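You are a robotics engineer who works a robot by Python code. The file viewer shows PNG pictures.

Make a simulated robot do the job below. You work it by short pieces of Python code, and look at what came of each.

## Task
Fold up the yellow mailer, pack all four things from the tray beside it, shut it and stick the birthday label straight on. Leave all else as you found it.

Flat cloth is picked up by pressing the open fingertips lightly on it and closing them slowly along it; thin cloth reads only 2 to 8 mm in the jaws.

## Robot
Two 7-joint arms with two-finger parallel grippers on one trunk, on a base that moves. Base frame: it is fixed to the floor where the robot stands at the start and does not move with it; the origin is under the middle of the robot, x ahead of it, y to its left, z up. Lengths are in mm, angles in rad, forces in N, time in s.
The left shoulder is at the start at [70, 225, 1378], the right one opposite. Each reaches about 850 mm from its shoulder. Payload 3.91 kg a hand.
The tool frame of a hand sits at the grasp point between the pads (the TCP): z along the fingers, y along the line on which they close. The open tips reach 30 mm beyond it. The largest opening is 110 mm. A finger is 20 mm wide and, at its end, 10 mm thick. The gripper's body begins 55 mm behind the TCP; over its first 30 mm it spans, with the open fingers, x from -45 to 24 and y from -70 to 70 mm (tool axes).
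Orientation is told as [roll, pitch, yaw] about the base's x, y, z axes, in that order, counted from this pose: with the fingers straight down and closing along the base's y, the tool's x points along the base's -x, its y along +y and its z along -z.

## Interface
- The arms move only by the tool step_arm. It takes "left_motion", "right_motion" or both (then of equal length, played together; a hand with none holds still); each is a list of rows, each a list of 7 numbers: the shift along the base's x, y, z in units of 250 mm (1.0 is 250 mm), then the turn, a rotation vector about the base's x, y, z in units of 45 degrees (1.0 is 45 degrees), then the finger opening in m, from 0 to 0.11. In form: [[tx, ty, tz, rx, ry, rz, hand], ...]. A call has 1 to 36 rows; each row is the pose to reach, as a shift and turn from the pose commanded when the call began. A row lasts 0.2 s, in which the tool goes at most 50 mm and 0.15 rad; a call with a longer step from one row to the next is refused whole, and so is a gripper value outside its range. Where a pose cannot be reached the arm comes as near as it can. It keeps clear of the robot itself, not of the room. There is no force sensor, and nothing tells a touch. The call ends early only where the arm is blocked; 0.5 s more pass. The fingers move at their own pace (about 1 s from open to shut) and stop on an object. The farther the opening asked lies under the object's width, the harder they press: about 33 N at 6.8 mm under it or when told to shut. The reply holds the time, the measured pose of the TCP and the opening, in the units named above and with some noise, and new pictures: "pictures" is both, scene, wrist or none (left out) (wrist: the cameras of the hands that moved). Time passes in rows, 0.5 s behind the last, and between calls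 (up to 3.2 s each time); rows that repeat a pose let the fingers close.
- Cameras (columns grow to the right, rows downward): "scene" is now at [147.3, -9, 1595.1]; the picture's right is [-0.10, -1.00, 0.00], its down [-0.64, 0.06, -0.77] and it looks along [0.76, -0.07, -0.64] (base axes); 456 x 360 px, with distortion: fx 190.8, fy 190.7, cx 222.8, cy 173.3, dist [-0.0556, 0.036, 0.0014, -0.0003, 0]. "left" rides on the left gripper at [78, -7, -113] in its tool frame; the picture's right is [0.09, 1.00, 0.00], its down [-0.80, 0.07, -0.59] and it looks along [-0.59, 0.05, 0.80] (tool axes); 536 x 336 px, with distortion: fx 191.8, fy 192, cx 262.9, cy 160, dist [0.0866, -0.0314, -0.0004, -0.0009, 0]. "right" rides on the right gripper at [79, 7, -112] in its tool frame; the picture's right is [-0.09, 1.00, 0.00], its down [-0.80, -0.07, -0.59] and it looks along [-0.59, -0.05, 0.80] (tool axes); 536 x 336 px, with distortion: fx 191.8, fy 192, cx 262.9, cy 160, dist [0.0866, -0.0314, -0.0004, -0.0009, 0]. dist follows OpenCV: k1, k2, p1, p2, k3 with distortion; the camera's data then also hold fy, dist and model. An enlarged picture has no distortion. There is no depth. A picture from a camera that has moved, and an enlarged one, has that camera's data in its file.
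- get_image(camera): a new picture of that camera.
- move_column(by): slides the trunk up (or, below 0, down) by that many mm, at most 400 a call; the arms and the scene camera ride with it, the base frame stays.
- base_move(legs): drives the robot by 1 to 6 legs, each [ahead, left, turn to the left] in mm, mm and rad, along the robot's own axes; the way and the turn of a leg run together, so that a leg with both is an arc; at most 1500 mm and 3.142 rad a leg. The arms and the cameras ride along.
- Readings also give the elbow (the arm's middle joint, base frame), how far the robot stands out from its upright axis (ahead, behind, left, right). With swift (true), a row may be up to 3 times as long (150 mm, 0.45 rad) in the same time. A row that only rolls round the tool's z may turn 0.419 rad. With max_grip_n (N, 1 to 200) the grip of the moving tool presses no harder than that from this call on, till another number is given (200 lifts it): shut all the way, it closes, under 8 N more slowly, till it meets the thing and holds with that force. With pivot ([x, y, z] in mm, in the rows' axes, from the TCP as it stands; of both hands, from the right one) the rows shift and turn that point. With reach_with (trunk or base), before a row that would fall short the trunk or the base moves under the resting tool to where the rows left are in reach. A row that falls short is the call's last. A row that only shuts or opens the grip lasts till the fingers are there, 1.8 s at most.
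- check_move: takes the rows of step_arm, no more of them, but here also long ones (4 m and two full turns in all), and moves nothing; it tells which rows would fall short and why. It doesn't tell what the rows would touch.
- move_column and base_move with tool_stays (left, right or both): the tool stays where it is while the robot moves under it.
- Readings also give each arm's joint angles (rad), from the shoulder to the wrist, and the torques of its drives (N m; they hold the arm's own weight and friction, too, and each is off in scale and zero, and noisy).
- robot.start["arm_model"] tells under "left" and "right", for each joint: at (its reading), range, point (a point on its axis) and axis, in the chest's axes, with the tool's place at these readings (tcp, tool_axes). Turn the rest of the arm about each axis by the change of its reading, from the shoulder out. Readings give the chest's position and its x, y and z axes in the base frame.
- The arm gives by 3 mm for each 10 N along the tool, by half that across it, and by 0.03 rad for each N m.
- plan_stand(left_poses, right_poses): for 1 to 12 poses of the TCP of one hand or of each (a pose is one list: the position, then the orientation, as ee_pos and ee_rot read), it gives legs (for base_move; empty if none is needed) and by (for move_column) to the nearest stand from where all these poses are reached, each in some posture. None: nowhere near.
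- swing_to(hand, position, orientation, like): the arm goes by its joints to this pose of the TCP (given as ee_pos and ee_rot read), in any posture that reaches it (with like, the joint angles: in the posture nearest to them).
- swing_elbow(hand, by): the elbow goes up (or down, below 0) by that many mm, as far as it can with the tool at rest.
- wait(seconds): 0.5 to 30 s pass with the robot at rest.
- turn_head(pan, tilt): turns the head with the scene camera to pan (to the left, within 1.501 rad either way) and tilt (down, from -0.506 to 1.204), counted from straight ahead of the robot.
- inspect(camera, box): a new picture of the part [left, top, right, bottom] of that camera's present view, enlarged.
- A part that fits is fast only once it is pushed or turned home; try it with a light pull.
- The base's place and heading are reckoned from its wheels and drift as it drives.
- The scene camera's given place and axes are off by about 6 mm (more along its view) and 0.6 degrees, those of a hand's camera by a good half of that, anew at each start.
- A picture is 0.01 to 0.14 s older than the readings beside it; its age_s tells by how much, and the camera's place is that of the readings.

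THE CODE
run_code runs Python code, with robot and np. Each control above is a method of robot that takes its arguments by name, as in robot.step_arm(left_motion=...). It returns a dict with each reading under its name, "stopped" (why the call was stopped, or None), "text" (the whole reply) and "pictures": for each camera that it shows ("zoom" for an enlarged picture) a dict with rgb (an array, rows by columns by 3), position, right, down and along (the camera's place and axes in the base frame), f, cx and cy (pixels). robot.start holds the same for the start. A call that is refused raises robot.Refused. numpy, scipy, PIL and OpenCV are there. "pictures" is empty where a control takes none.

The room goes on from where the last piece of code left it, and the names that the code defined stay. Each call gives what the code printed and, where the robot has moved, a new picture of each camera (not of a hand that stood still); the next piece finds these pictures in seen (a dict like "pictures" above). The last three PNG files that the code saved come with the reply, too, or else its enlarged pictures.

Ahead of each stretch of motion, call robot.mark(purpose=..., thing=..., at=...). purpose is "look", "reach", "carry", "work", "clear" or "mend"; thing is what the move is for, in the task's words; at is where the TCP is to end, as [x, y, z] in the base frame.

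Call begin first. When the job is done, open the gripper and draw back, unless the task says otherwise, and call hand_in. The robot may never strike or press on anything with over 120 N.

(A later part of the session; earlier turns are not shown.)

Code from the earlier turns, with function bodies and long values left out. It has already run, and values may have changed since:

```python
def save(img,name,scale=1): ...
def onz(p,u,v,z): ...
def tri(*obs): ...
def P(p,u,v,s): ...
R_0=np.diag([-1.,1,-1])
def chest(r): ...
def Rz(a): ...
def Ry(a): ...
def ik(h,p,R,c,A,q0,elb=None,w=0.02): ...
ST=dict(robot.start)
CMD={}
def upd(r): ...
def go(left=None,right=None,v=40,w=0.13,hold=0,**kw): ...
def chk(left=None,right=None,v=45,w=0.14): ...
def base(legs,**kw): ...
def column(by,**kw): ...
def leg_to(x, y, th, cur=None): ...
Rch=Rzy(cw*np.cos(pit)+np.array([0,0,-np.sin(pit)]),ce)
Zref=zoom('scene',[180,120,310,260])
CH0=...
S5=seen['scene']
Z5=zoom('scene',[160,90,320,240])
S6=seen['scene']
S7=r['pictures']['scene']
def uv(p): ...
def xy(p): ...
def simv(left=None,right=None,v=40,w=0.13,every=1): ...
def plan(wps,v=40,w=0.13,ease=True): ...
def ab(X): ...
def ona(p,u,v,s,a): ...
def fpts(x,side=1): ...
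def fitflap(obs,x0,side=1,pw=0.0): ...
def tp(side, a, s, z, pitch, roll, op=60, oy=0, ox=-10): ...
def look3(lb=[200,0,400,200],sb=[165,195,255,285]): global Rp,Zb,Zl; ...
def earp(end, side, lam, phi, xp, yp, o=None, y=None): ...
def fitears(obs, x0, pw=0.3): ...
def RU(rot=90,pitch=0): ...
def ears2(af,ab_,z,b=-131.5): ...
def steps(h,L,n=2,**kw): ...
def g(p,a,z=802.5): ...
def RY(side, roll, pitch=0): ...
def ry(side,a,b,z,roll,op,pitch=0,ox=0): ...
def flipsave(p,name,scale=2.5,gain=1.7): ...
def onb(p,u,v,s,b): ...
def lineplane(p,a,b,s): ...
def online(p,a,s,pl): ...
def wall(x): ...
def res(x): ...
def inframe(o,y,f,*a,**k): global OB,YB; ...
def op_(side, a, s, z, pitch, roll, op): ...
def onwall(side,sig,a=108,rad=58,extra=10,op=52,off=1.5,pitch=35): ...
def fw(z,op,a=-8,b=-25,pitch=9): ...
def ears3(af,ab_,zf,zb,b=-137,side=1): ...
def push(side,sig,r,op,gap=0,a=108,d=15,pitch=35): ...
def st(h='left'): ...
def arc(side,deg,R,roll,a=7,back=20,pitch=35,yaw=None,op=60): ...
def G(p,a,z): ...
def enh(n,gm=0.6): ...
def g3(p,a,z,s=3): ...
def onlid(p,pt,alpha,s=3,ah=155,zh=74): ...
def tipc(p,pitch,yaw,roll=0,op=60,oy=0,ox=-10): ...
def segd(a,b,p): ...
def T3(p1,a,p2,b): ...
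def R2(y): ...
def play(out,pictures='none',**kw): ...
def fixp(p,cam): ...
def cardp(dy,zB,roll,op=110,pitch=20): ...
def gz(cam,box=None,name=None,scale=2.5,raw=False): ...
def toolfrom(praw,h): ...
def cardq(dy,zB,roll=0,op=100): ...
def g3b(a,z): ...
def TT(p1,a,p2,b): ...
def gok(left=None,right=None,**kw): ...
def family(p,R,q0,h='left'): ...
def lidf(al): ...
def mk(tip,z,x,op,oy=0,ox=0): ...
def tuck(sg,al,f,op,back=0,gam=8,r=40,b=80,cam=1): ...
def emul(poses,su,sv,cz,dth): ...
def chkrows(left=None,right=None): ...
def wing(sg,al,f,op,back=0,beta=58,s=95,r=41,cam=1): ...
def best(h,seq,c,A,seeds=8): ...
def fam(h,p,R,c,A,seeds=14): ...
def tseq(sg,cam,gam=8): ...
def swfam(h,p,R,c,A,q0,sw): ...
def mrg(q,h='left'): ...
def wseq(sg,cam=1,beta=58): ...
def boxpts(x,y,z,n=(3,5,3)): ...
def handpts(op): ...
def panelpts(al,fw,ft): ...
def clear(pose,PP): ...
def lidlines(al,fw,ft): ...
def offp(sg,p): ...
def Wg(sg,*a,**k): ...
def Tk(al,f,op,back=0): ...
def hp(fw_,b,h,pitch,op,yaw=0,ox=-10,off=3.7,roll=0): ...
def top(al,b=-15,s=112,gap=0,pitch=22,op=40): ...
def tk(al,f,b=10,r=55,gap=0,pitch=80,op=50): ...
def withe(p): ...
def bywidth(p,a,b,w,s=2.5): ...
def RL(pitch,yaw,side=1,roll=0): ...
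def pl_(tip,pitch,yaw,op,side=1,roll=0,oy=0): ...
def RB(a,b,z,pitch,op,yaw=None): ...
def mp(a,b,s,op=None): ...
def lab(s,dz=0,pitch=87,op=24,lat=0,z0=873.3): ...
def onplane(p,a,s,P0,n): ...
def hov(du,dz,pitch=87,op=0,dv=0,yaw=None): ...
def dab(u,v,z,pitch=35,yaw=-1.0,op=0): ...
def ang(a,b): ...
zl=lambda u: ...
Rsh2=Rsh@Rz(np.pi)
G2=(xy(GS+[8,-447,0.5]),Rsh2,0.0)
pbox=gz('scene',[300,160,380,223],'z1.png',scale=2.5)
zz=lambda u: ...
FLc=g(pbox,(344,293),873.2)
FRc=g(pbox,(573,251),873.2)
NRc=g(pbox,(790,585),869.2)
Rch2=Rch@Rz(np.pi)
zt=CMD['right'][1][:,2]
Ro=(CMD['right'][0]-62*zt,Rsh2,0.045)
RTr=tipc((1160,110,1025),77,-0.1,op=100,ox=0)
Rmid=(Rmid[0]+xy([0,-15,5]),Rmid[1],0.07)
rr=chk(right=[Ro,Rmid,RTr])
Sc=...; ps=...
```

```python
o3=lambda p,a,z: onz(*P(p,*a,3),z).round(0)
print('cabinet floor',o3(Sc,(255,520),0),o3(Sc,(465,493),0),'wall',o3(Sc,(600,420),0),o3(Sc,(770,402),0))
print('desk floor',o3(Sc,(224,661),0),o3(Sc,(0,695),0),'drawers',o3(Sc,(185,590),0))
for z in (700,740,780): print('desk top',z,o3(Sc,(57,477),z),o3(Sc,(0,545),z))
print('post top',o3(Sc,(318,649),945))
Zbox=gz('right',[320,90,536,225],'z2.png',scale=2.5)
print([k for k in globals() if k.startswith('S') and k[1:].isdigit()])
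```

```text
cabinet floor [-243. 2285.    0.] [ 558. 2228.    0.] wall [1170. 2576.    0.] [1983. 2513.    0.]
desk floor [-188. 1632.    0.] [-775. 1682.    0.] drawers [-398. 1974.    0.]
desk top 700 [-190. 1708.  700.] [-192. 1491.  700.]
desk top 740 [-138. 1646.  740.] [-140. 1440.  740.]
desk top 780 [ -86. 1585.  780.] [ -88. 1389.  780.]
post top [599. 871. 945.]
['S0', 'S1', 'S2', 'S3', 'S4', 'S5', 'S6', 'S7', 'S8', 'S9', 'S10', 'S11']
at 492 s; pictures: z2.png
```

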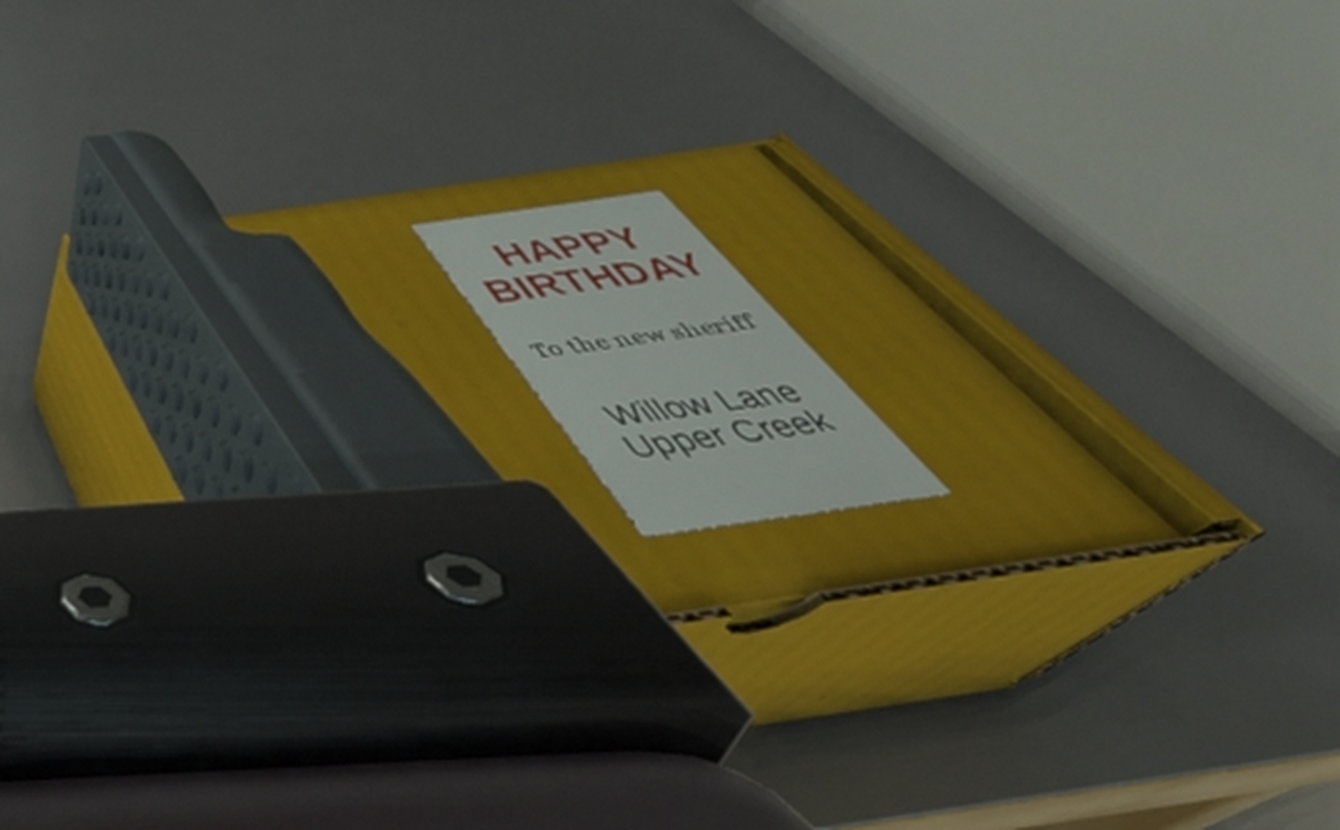

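```python
X,e=tri(P(Zref,1077,522,3),P(S5,1137,157,3)); print(X,e)
X,e=tri(P(Zref,1084,577,3),P(S5,1156,181,3)); print(X,e)
for k in ['S6','S7','S8']:
    p=globals()[k]; print(k,p['position'],np.round(p['along'],2))
save(S6['rgb'],'z1.png',3); save(S7['rgb'],'z2.png',3)
print(Sc['position'])
Zp=gz('scene',[80,190,200,285],'z3.png',scale=2.5)
```

```text
[ 476.06 -322.69  920.19] [0.6, 0.6]
[ 445.54 -310.72  919.97] [0.8, 0.8]
S6 [ 311.6 1263.1 1076.3] [ 0.56 -0.13 -0.82]
S7 [ 311.6 1221.5 1511.3] [ 0.66 -0.54 -0.53]
S8 [ 992.9  300.8 1581.6] [ 0.57 -0.13 -0.81]
[ 927.3  395.8 1559.2]
at 492 s; pictures: z1.png, z2.png, z3.png
```

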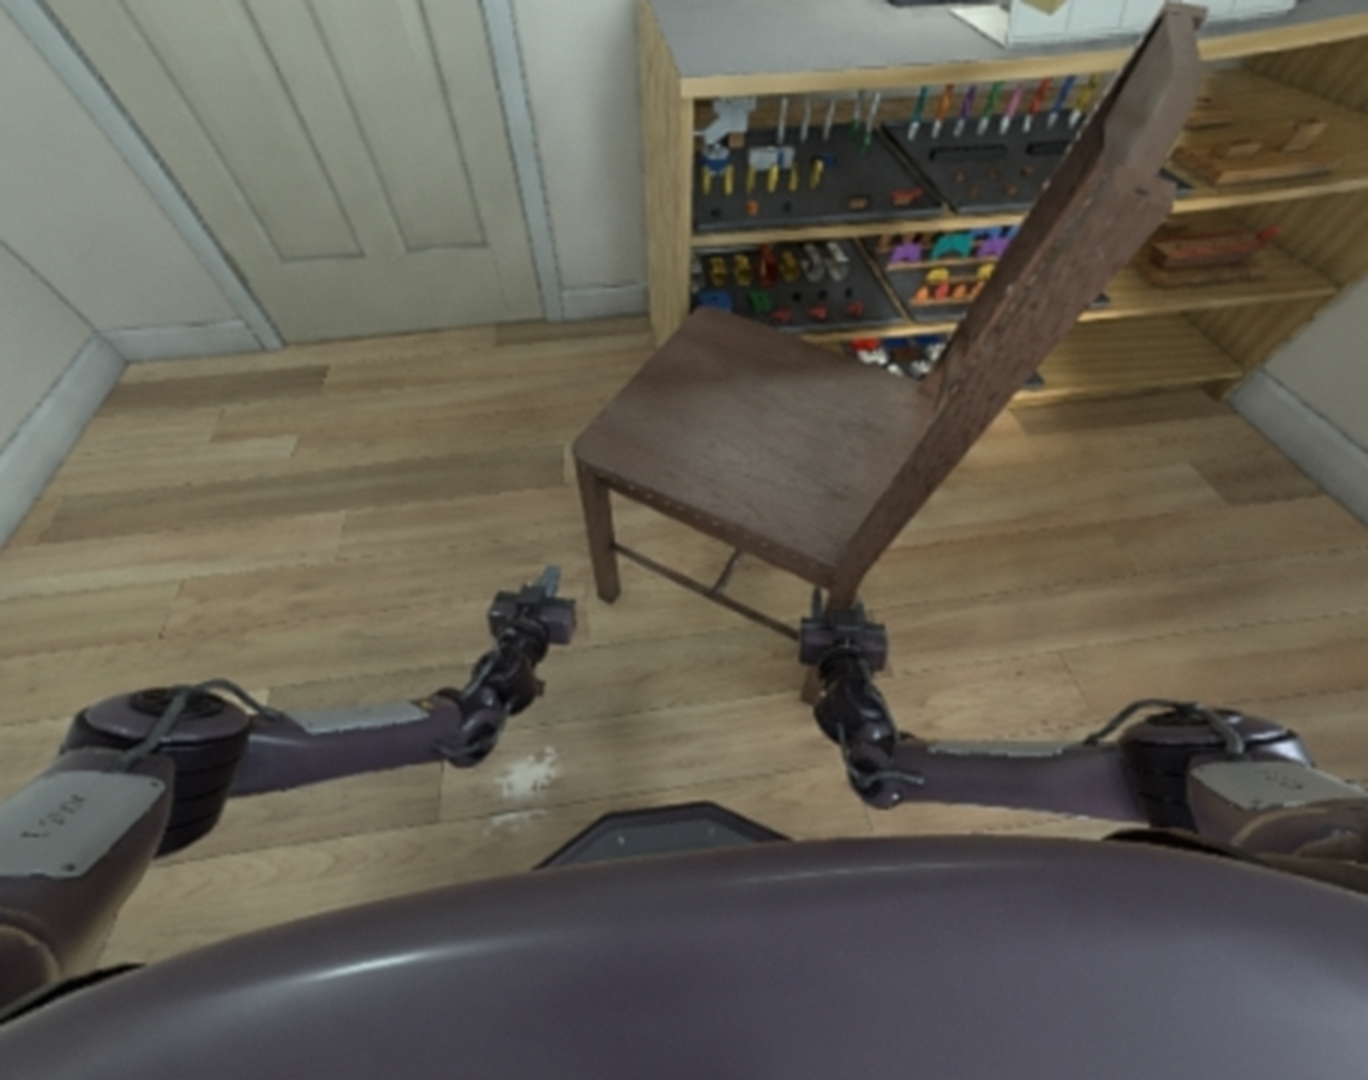

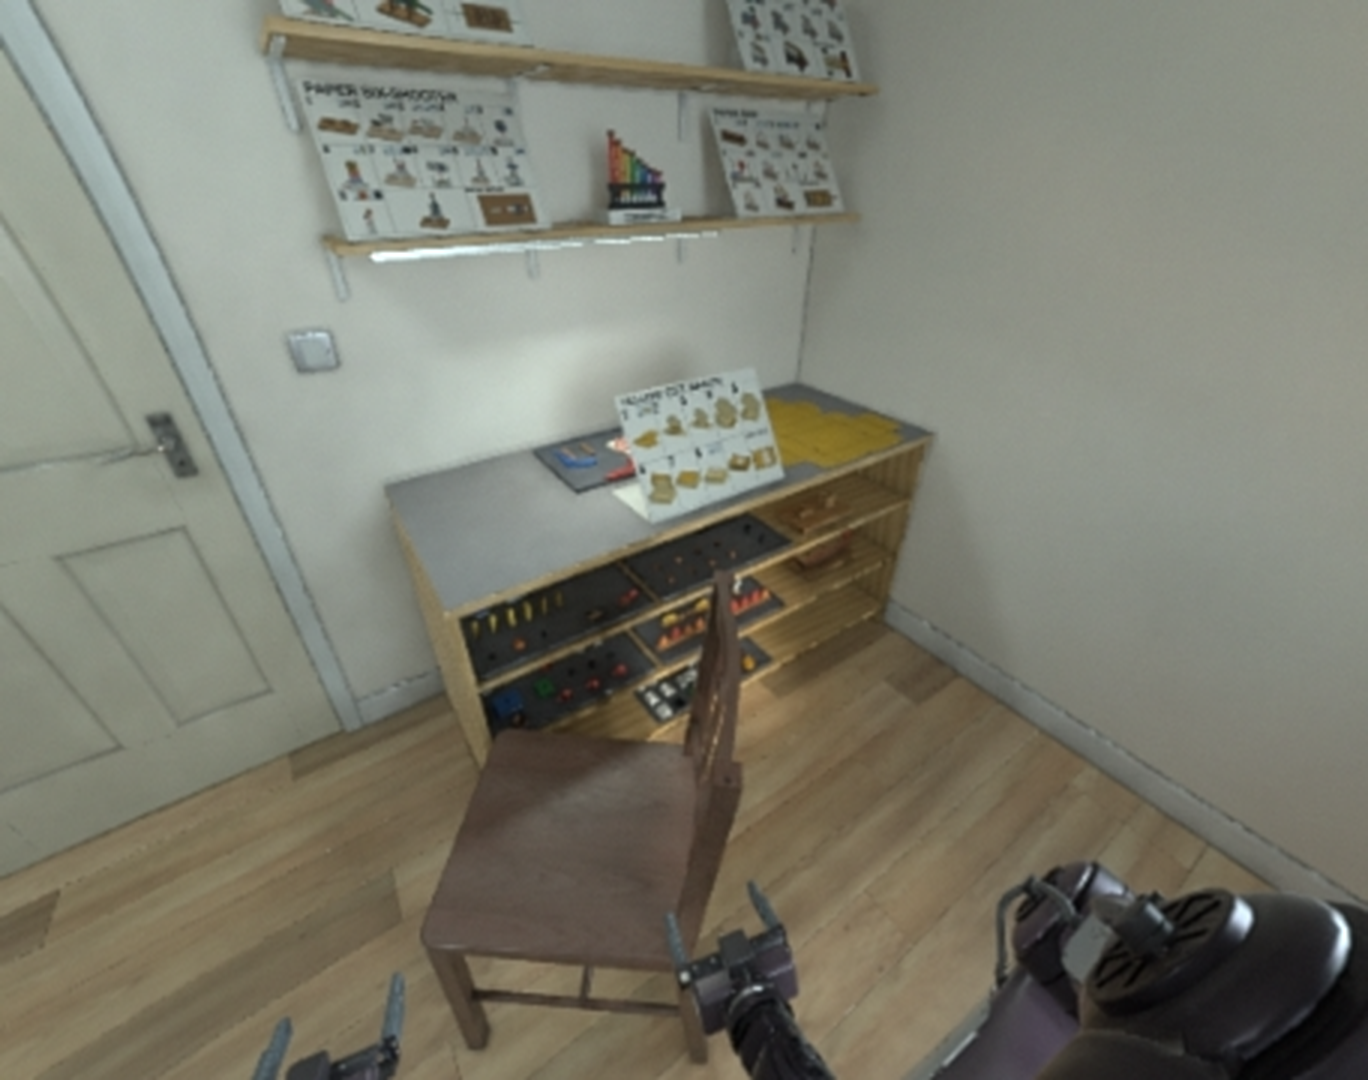

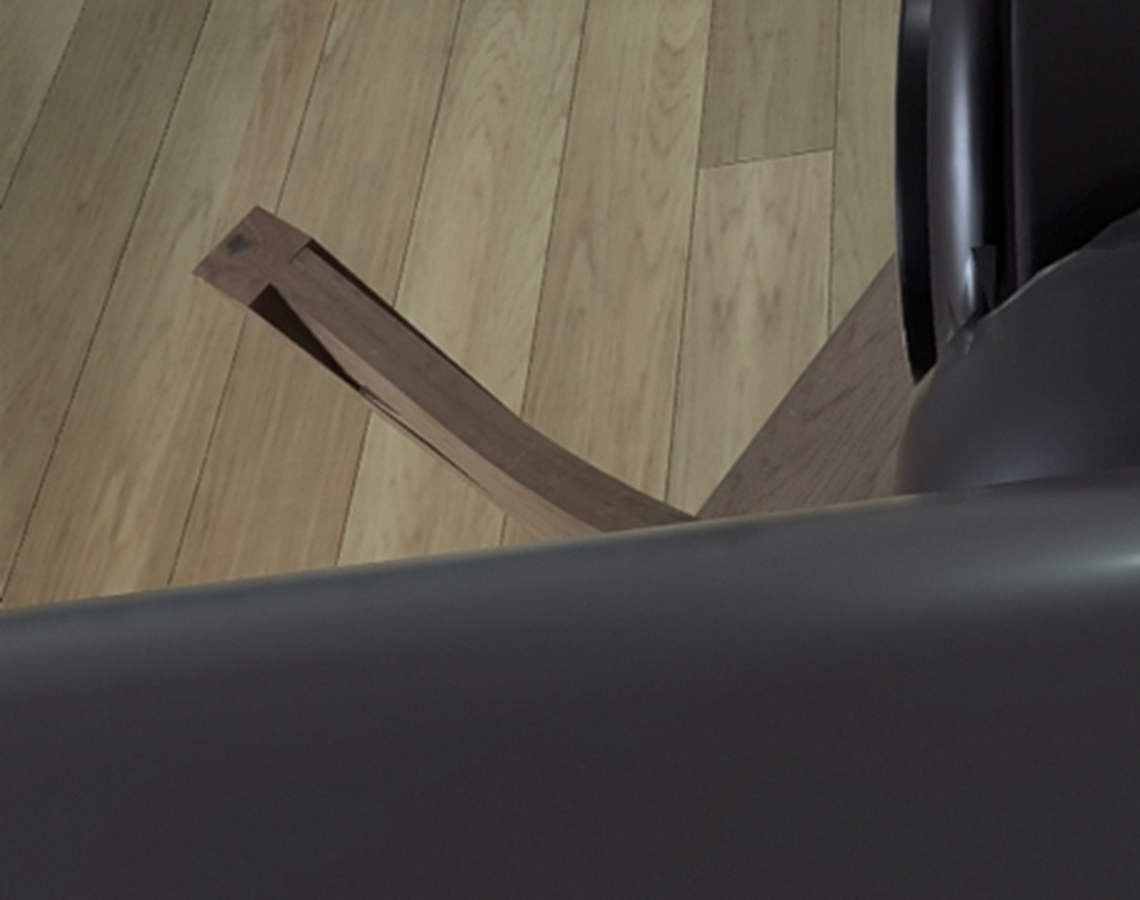

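```python
print('counter back-left: S7',o3(S7,(385,486),801),'now',o3(Sc,(1053,504),801))
print('room corner floor: S6',o3(S6,(130,363),0),'now',o3(Sc,(770,402),0))
print('post: S7',o3(S7,(727,773),920),o3(S7,(725,575),920),'now',onz(*P(Zp,250,255,2.5),920).round(0))
print('feet S7',o3(S7,(478,1045),0),o3(S7,(699,1058),0))
print('orig feet',o3(Z5,(337,950),0),o3(Z5,(889,1000),0),o3(Zref,(340,963),0),o3(Zref,(775,1005),0))
print('counter front corners S7',o3(S7,(441,616),801),o3(S7,(935,433),801),'uv',uv(o3(S7,(441,616),801)),uv(o3(S7,(935,433),801)),'S5',uv(o3(S5,(905,63),801)))
```

```text
counter back-left: S7 [1816.  961.  801.] now [1847.  965.  801.]
room corner floor: S6 [1984. 2498.    0.] now [1983. 2513.    0.]
post: S7 [581. 913. 920.] [855. 651. 920.] now [587. 887. 920.]
feet S7 [ 879. 1257.    0.] [578. 923.   0.]
orig feet [612. 139.   0.] [ 458. -287.    0.] [610. 136.   0.] [ 456. -291.    0.]
counter front corners S7 [1210. 1036.  801.] [1076. -511.  801.] uv [1106.27 1146.11  801.  ] [1119.62 -406.63  801.  ] S5 [1105.64 -418.01  801.  ]
at 492 s; pictures: none, as the robot has not moved
```

```python
robot.mark(purpose='reach',thing='chair (to put it back)',at=[620.,930.,325.])
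r=upd(robot.turn_head(pan=-0.05,tilt=0.97))
cur=ST['robot x, y, heading']
l1=leg_to(625,305,-0.136); l2=leg_to(228,735,-0.136,cur=(625,305,-0.136))
print(l1,l2)
r=base([l1,l2]); print(r['stopped'],ST['robot x, y, heading'])
Sd=gz('scene',None,'z1.png',scale=3)
```

```text
[-221.7501402704335, -42.75997298926979, 0.0] [-451.6340917473919, 372.2037710334333, 0.0]
None [217.1, 754.8, -0.138]
at 499 s; pictures: scene, right, left, z1.png
```

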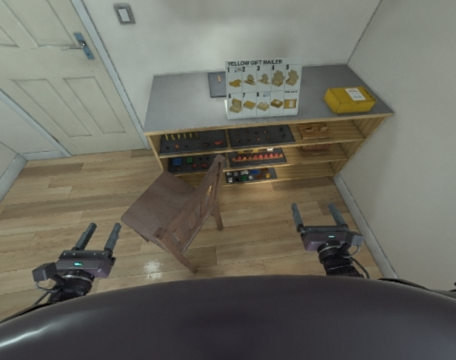

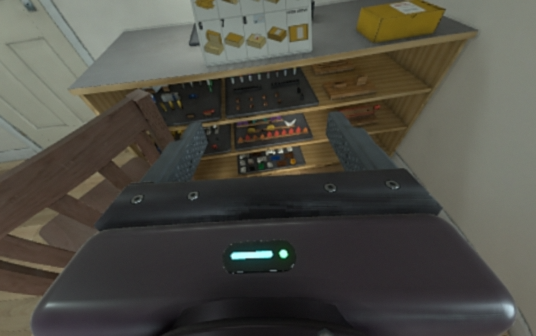

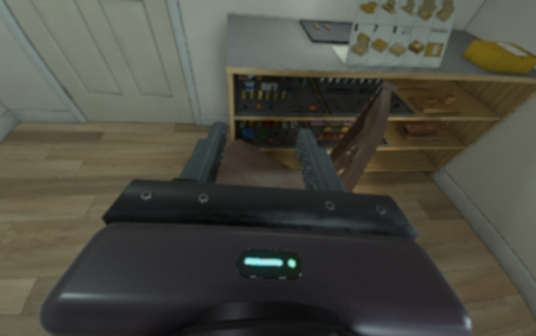

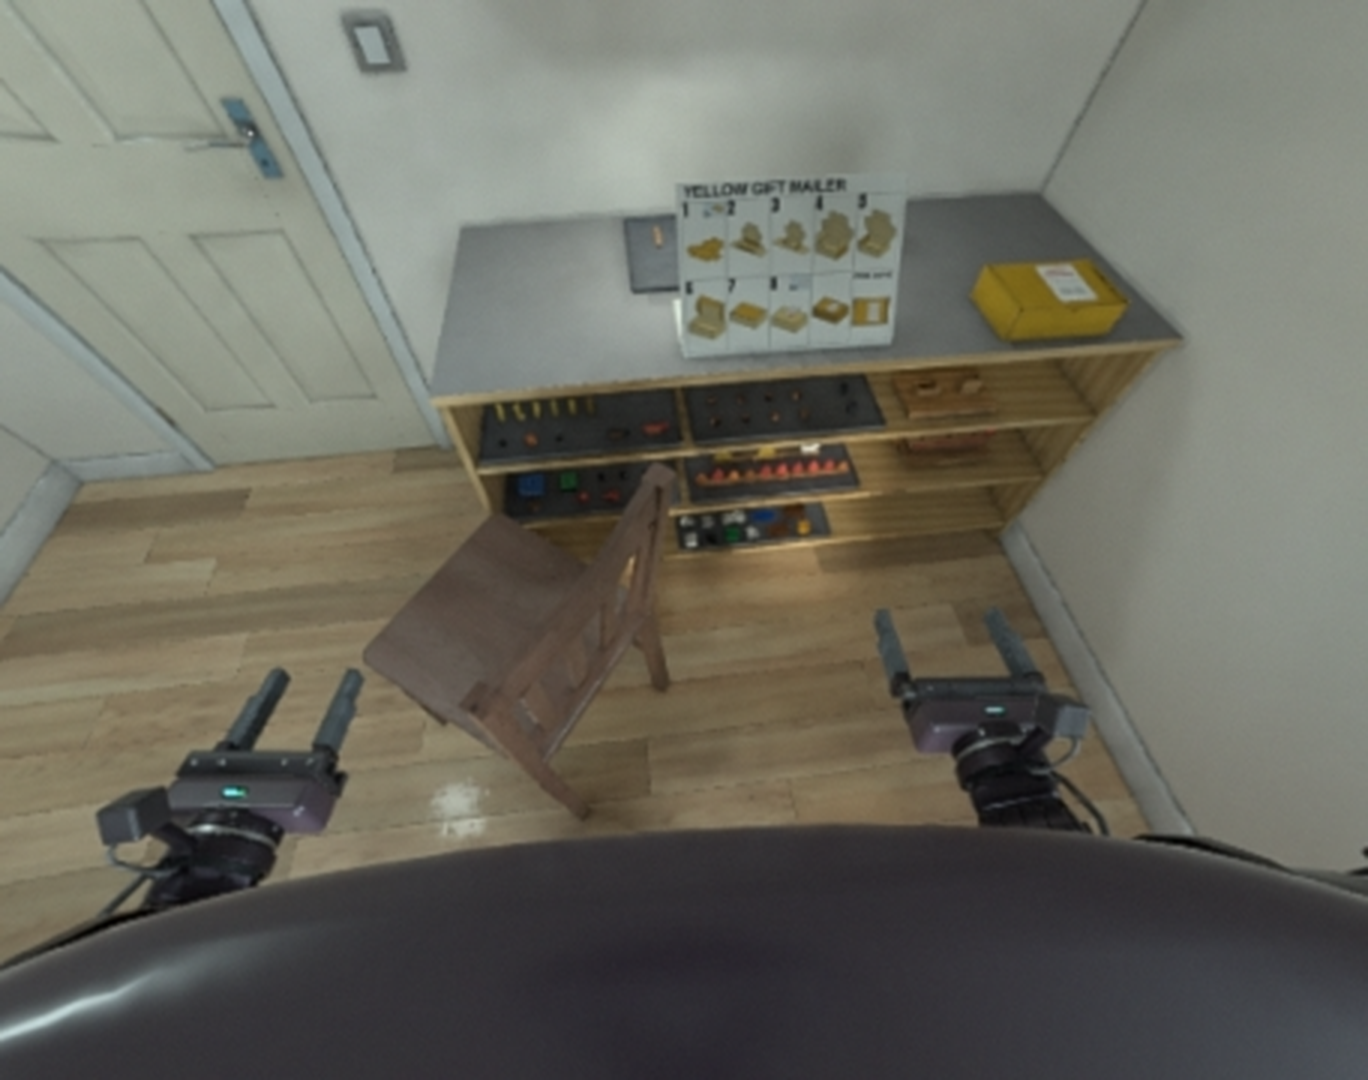

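```python
Zc9=gz('scene',[110,145,240,280],'z1.png',scale=3)
print('near back foot',o3(Sd,(583,812),0),'far back foot',o3(Sd,(661,688),0),'near front foot',o3(Sd,(441,720),0))
print('posts',o3(Sd,(480,697),920),o3(Sd,(662,476),920))
print('counter corners',uv(o3(Sd,(431,392),801)),uv(o3(Sd,(1185,339),801)))
```

```text
near back foot [574. 902.   0.] far back foot [842. 659.   0.] near front foot [ 865. 1251.    0.]
posts [572. 899. 920.] [840. 646. 920.]
counter corners [1115.75 1130.94  801.  ] [1133.51 -394.26  801.  ]
at 499 s; pictures: z1.png
```

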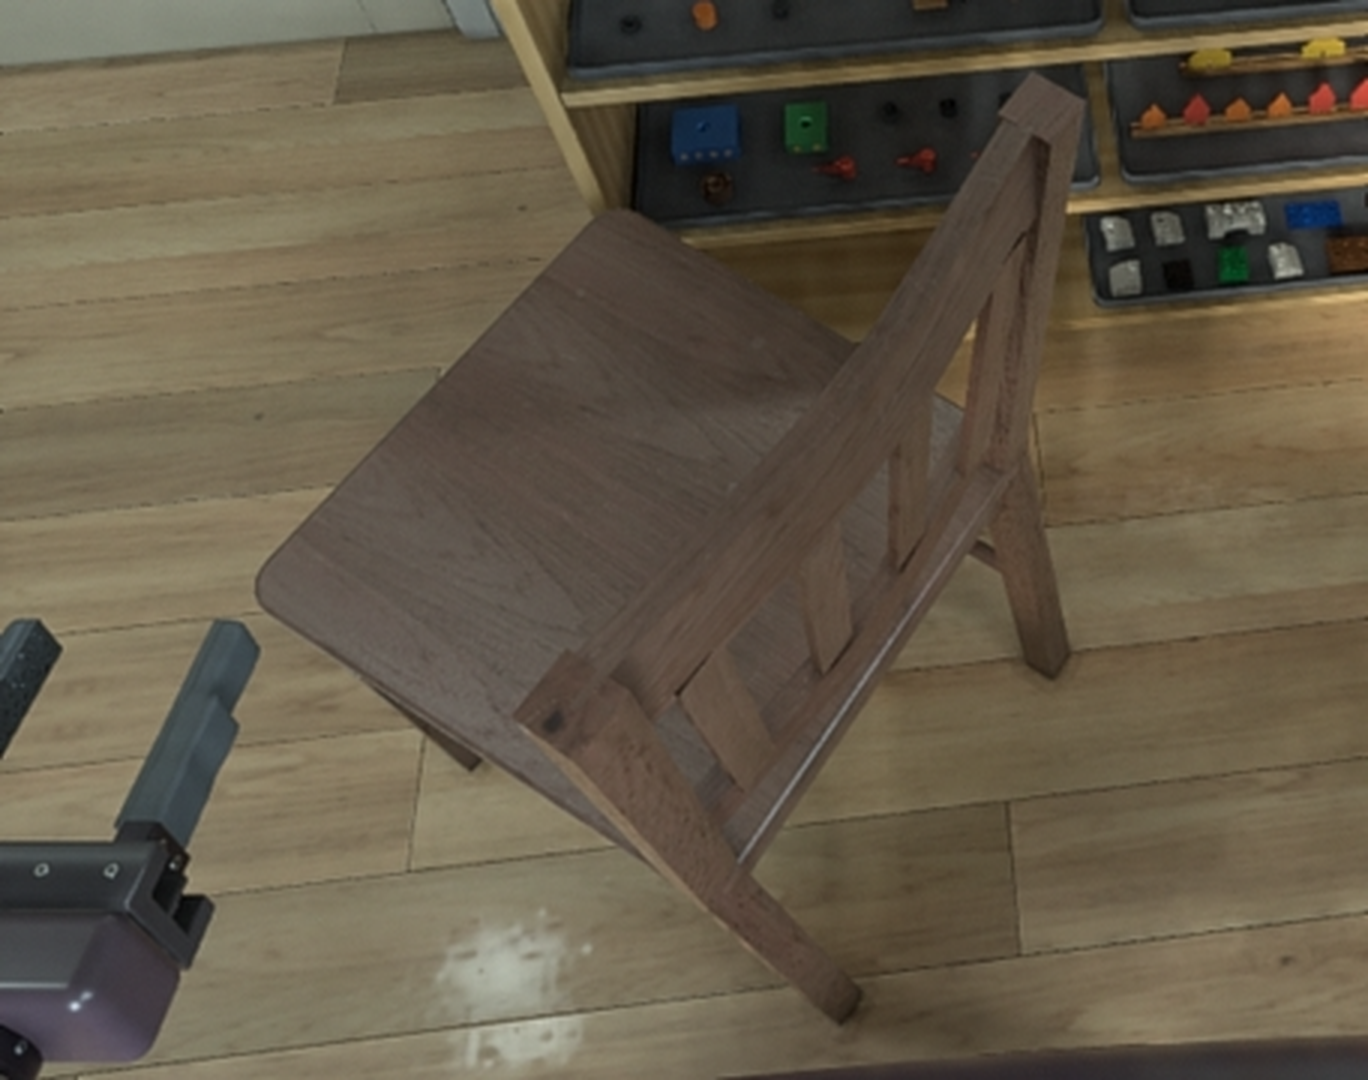

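```python
lg=leg_to(331,1413,-0.545); lg=[lg[0]*0.975,lg[1]*0.975,lg[2]*0.985]; print(lg)
robot.mark(purpose='reach',thing='chair (near legs)',at=[610.,935.,325.])
r=base([lg]); print(r['stopped'],ST['robot x, y, heading'])
Se=gz('scene',None,'z1.png',scale=3)
Ze=gz('scene',[150,100,370,274],'z2.png',scale=3)
```

```text
[-111.0462122461208, 646.3297351492839, -0.400895]
None [333.9, 1401.8, -0.54]
at 502 s; pictures: scene, right, left, z1.png, z2.png
```

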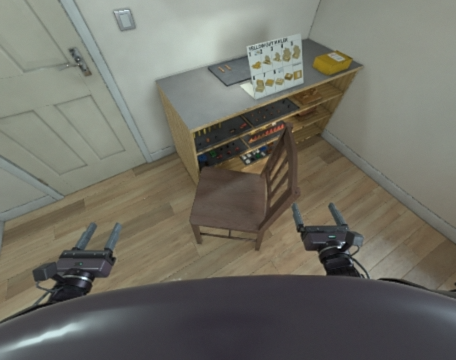

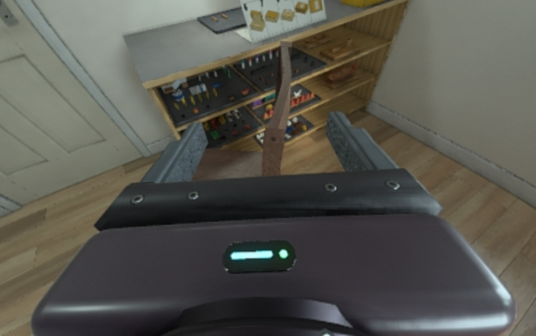

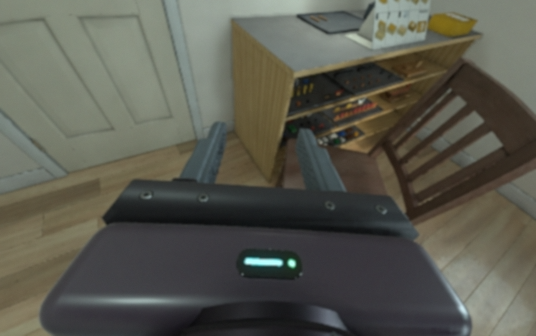

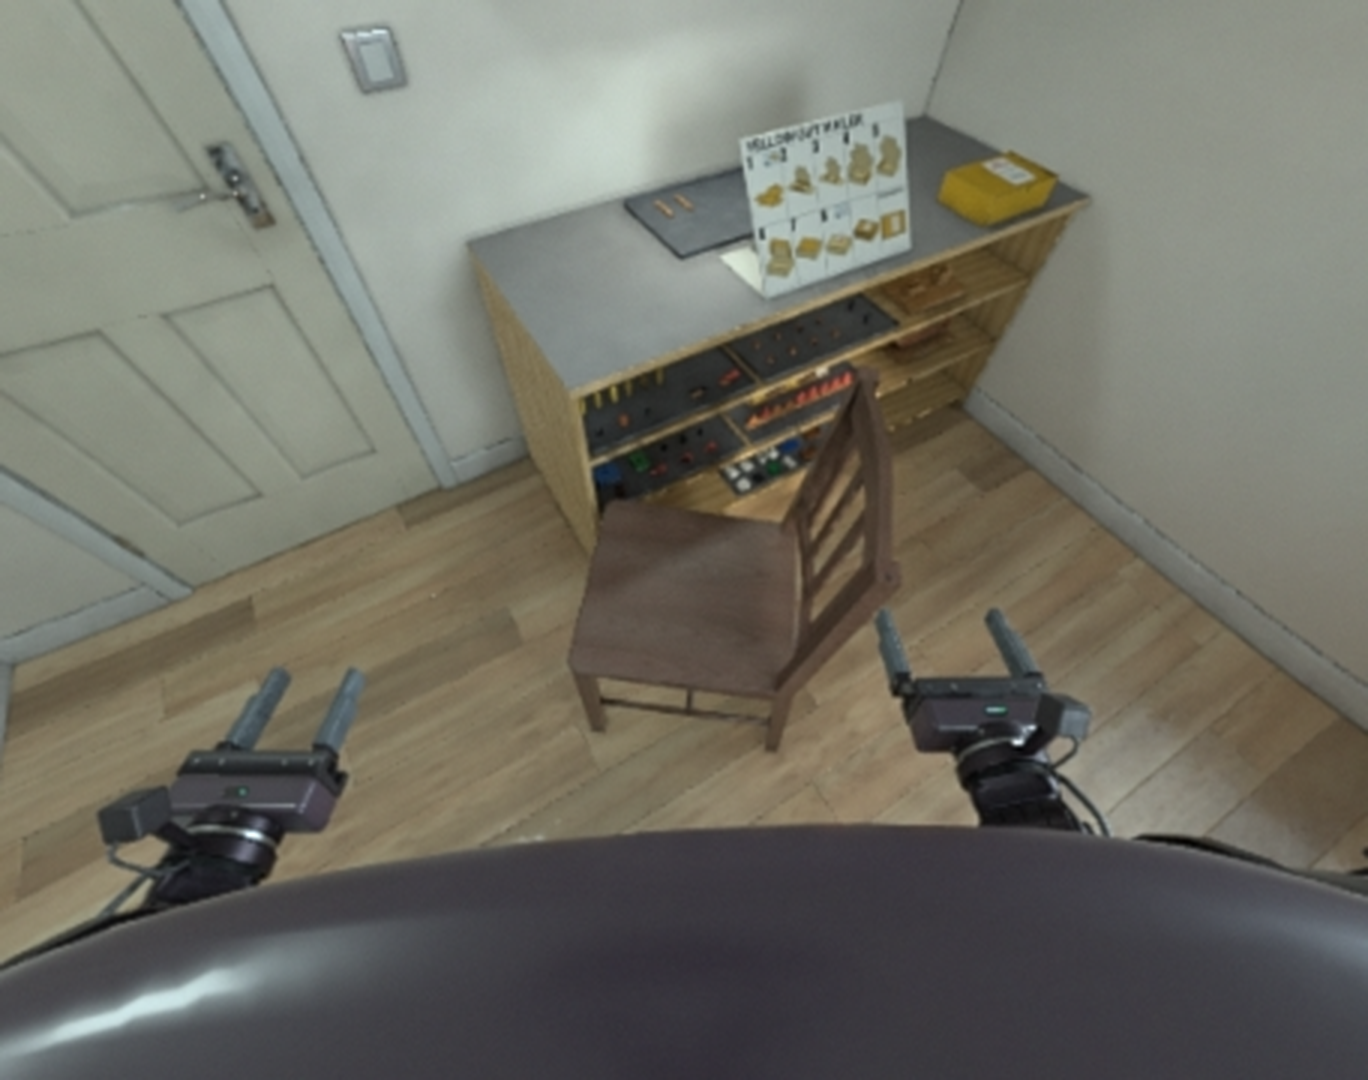

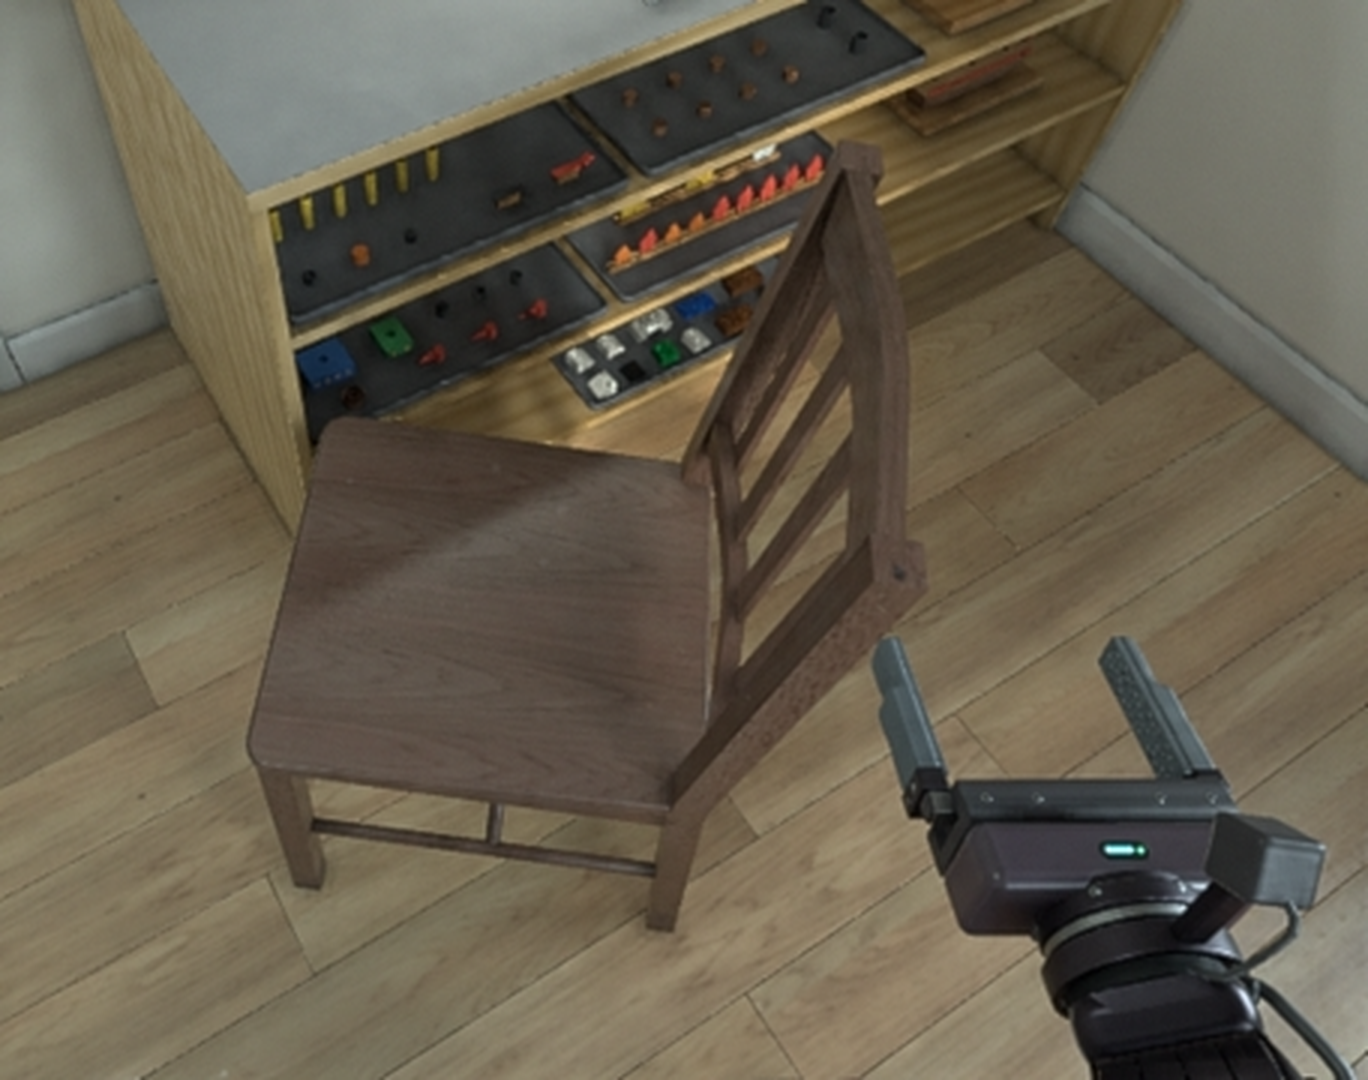

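```python
def fit2(A,B):
    A=np.array(A)[:,:2];B=np.array(B)[:,:2]; a=A-A.mean(0); b=B-B.mean(0)
    t=np.arctan2((a[:,0]*b[:,1]-a[:,1]*b[:,0]).sum(),(a*b).sum()); Rm_=R2(t); tr=B.mean(0)-Rm_@A.mean(0)
    return t,tr,np.linalg.norm((A@Rm_.T+tr)-B,axis=1).round(1)
FE=[((340,969),(307,889),0),((775,1010),(660,930),0),((1048,561),(900,575),920),((992,66),(858,157),920),((362,395),(335,422),470),((644,496),(560,510),470)]
A0=[onz(*P(Zref,*a,3),z) for a,b,z in FE]; B0=[onz(*P(Ze,*b,3),z) for a,b,z in FE]
tC,trC,res=fit2(A0,B0); print(tC,trC,res)
mv=lambda X: np.array([*(R2(tC)@np.array(X[:2])+trC),X[2]])
GL=mv(CH0['L']); GR=mv(CH0['R']); print(GL,GR,mv([44.6,89,0]),-0.16+tC)
print(np.round(A0,0))
def RC(dn):
    a=np.arctan2(-0.33,0.944)+tC; return Rz(a)@Ry(-np.radians(90-dn))@Rz(np.pi)@R_0
print(np.round(RC(22)-Rz(tC)@Rch2,3))
cwn=Rz(tC)@np.array([0.944,-0.33,0]); cen=Rz(tC)@np.array([0.33,0.944,0])
c,A=chest(ST); c2=c+np.array([0,0,880-c[2]])
for dn in (12,):
  for h,Gp in (('left',GL),('right',GR)):
    for back in (110,-15):
        p=Gp-back*cwn
        q,e,er,pts=ik(h,p,RC(dn),c2,A,np.array([0.4,0.6,-1.8,1.3,1.2,-0.5,-2.0]))
        print(dn,h,back,np.round(q,2),round(e,1),pts[3].round(0))
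```

```text
-0.3648707665963211 [ 249.36 1360.83] [0.5 1.3 2.2 1.1 2.7 2.4]
[ 871.7  1266.87  323.6 ] [604.9  946.16 324.9 ] [ 322.78 1428.05    0.  ] -0.5248707665963211
[[ 604.  137.    0.]
 [ 451. -290.    0.]
 [ 458. -298.  920.]
 [ 813. -435.  920.]
 [ 983.   -1.  470.]
 [ 809. -225.  470.]]
[[-0.  0. -0.]
 [ 0.  0.  0.]
 [-0. -0.  0.]]
12 left 110 [ 0.36  0.53 -1.89  1.08  1.26 -0.29 -2.  ] 0.0 [ 654. 1633.  626.]
12 left -15 [ 0.5   0.36 -1.79  0.78  0.98 -0.25 -1.83] 0.0 [ 667. 1568.  626.]
12 right 110 [ 0.09  0.53 -1.61  1.13  1.44 -0.32 -2.13] 0.0 [ 225. 1053.  614.]
12 right -15 [ 0.38  0.49 -1.74  0.94  1.2  -0.48 -1.89] 0.0 [ 293. 1022.  627.]
at 502 s; pictures: none, as the robot has not moved
```

```python
dzc=ST['chest position'][2]-885
PL=(GL-115*cwn+np.array([0,0,dzc+20]),RC(19),0.09); PR=(GR-115*cwn+np.array([0,0,dzc+20]),RC(19),0.09)
robot.mark(purpose='reach',thing='chair (near legs)',at=[float(x) for x in GR])
r=gok(left=[PL],right=[PR],v=45)
if r is not None and not r['stopped']:
    r=column(-400); print(r['stopped'],ST['chest position'])
    if not r['stopped']:
        r=column(885-ST['chest position'][2]); print(r['stopped'],ST['chest position'])
print(ST['left_ee_pos'],ST['right_ee_pos'],ST['left_joint angles'],ST['right_joint angles'])
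Zf=gz('scene',[130,90,330,248],'z1.png',scale=3)
pl=gz('left',[130,0,400,200],'z2.png',scale=2.5)
pr=gz('right',[130,0,400,200],'z3.png',scale=2.5)
```

```text
7 rows: every row is in reach
None [335.4, 1402.1, 950.5]
None [335.0, 1402.3, 885.1]
[785.3, 1340.7, 343.4] [514.4, 1017.7, 344.5] [0.15, 0.684, -1.468, 1.396, 1.007, -0.175, -2.26] [-0.239, 0.593, -1.08, 1.461, 1.14, -0.117, -2.412]
at 512 s; pictures: scene, right, left, z1.png, z2.png, z3.png
```

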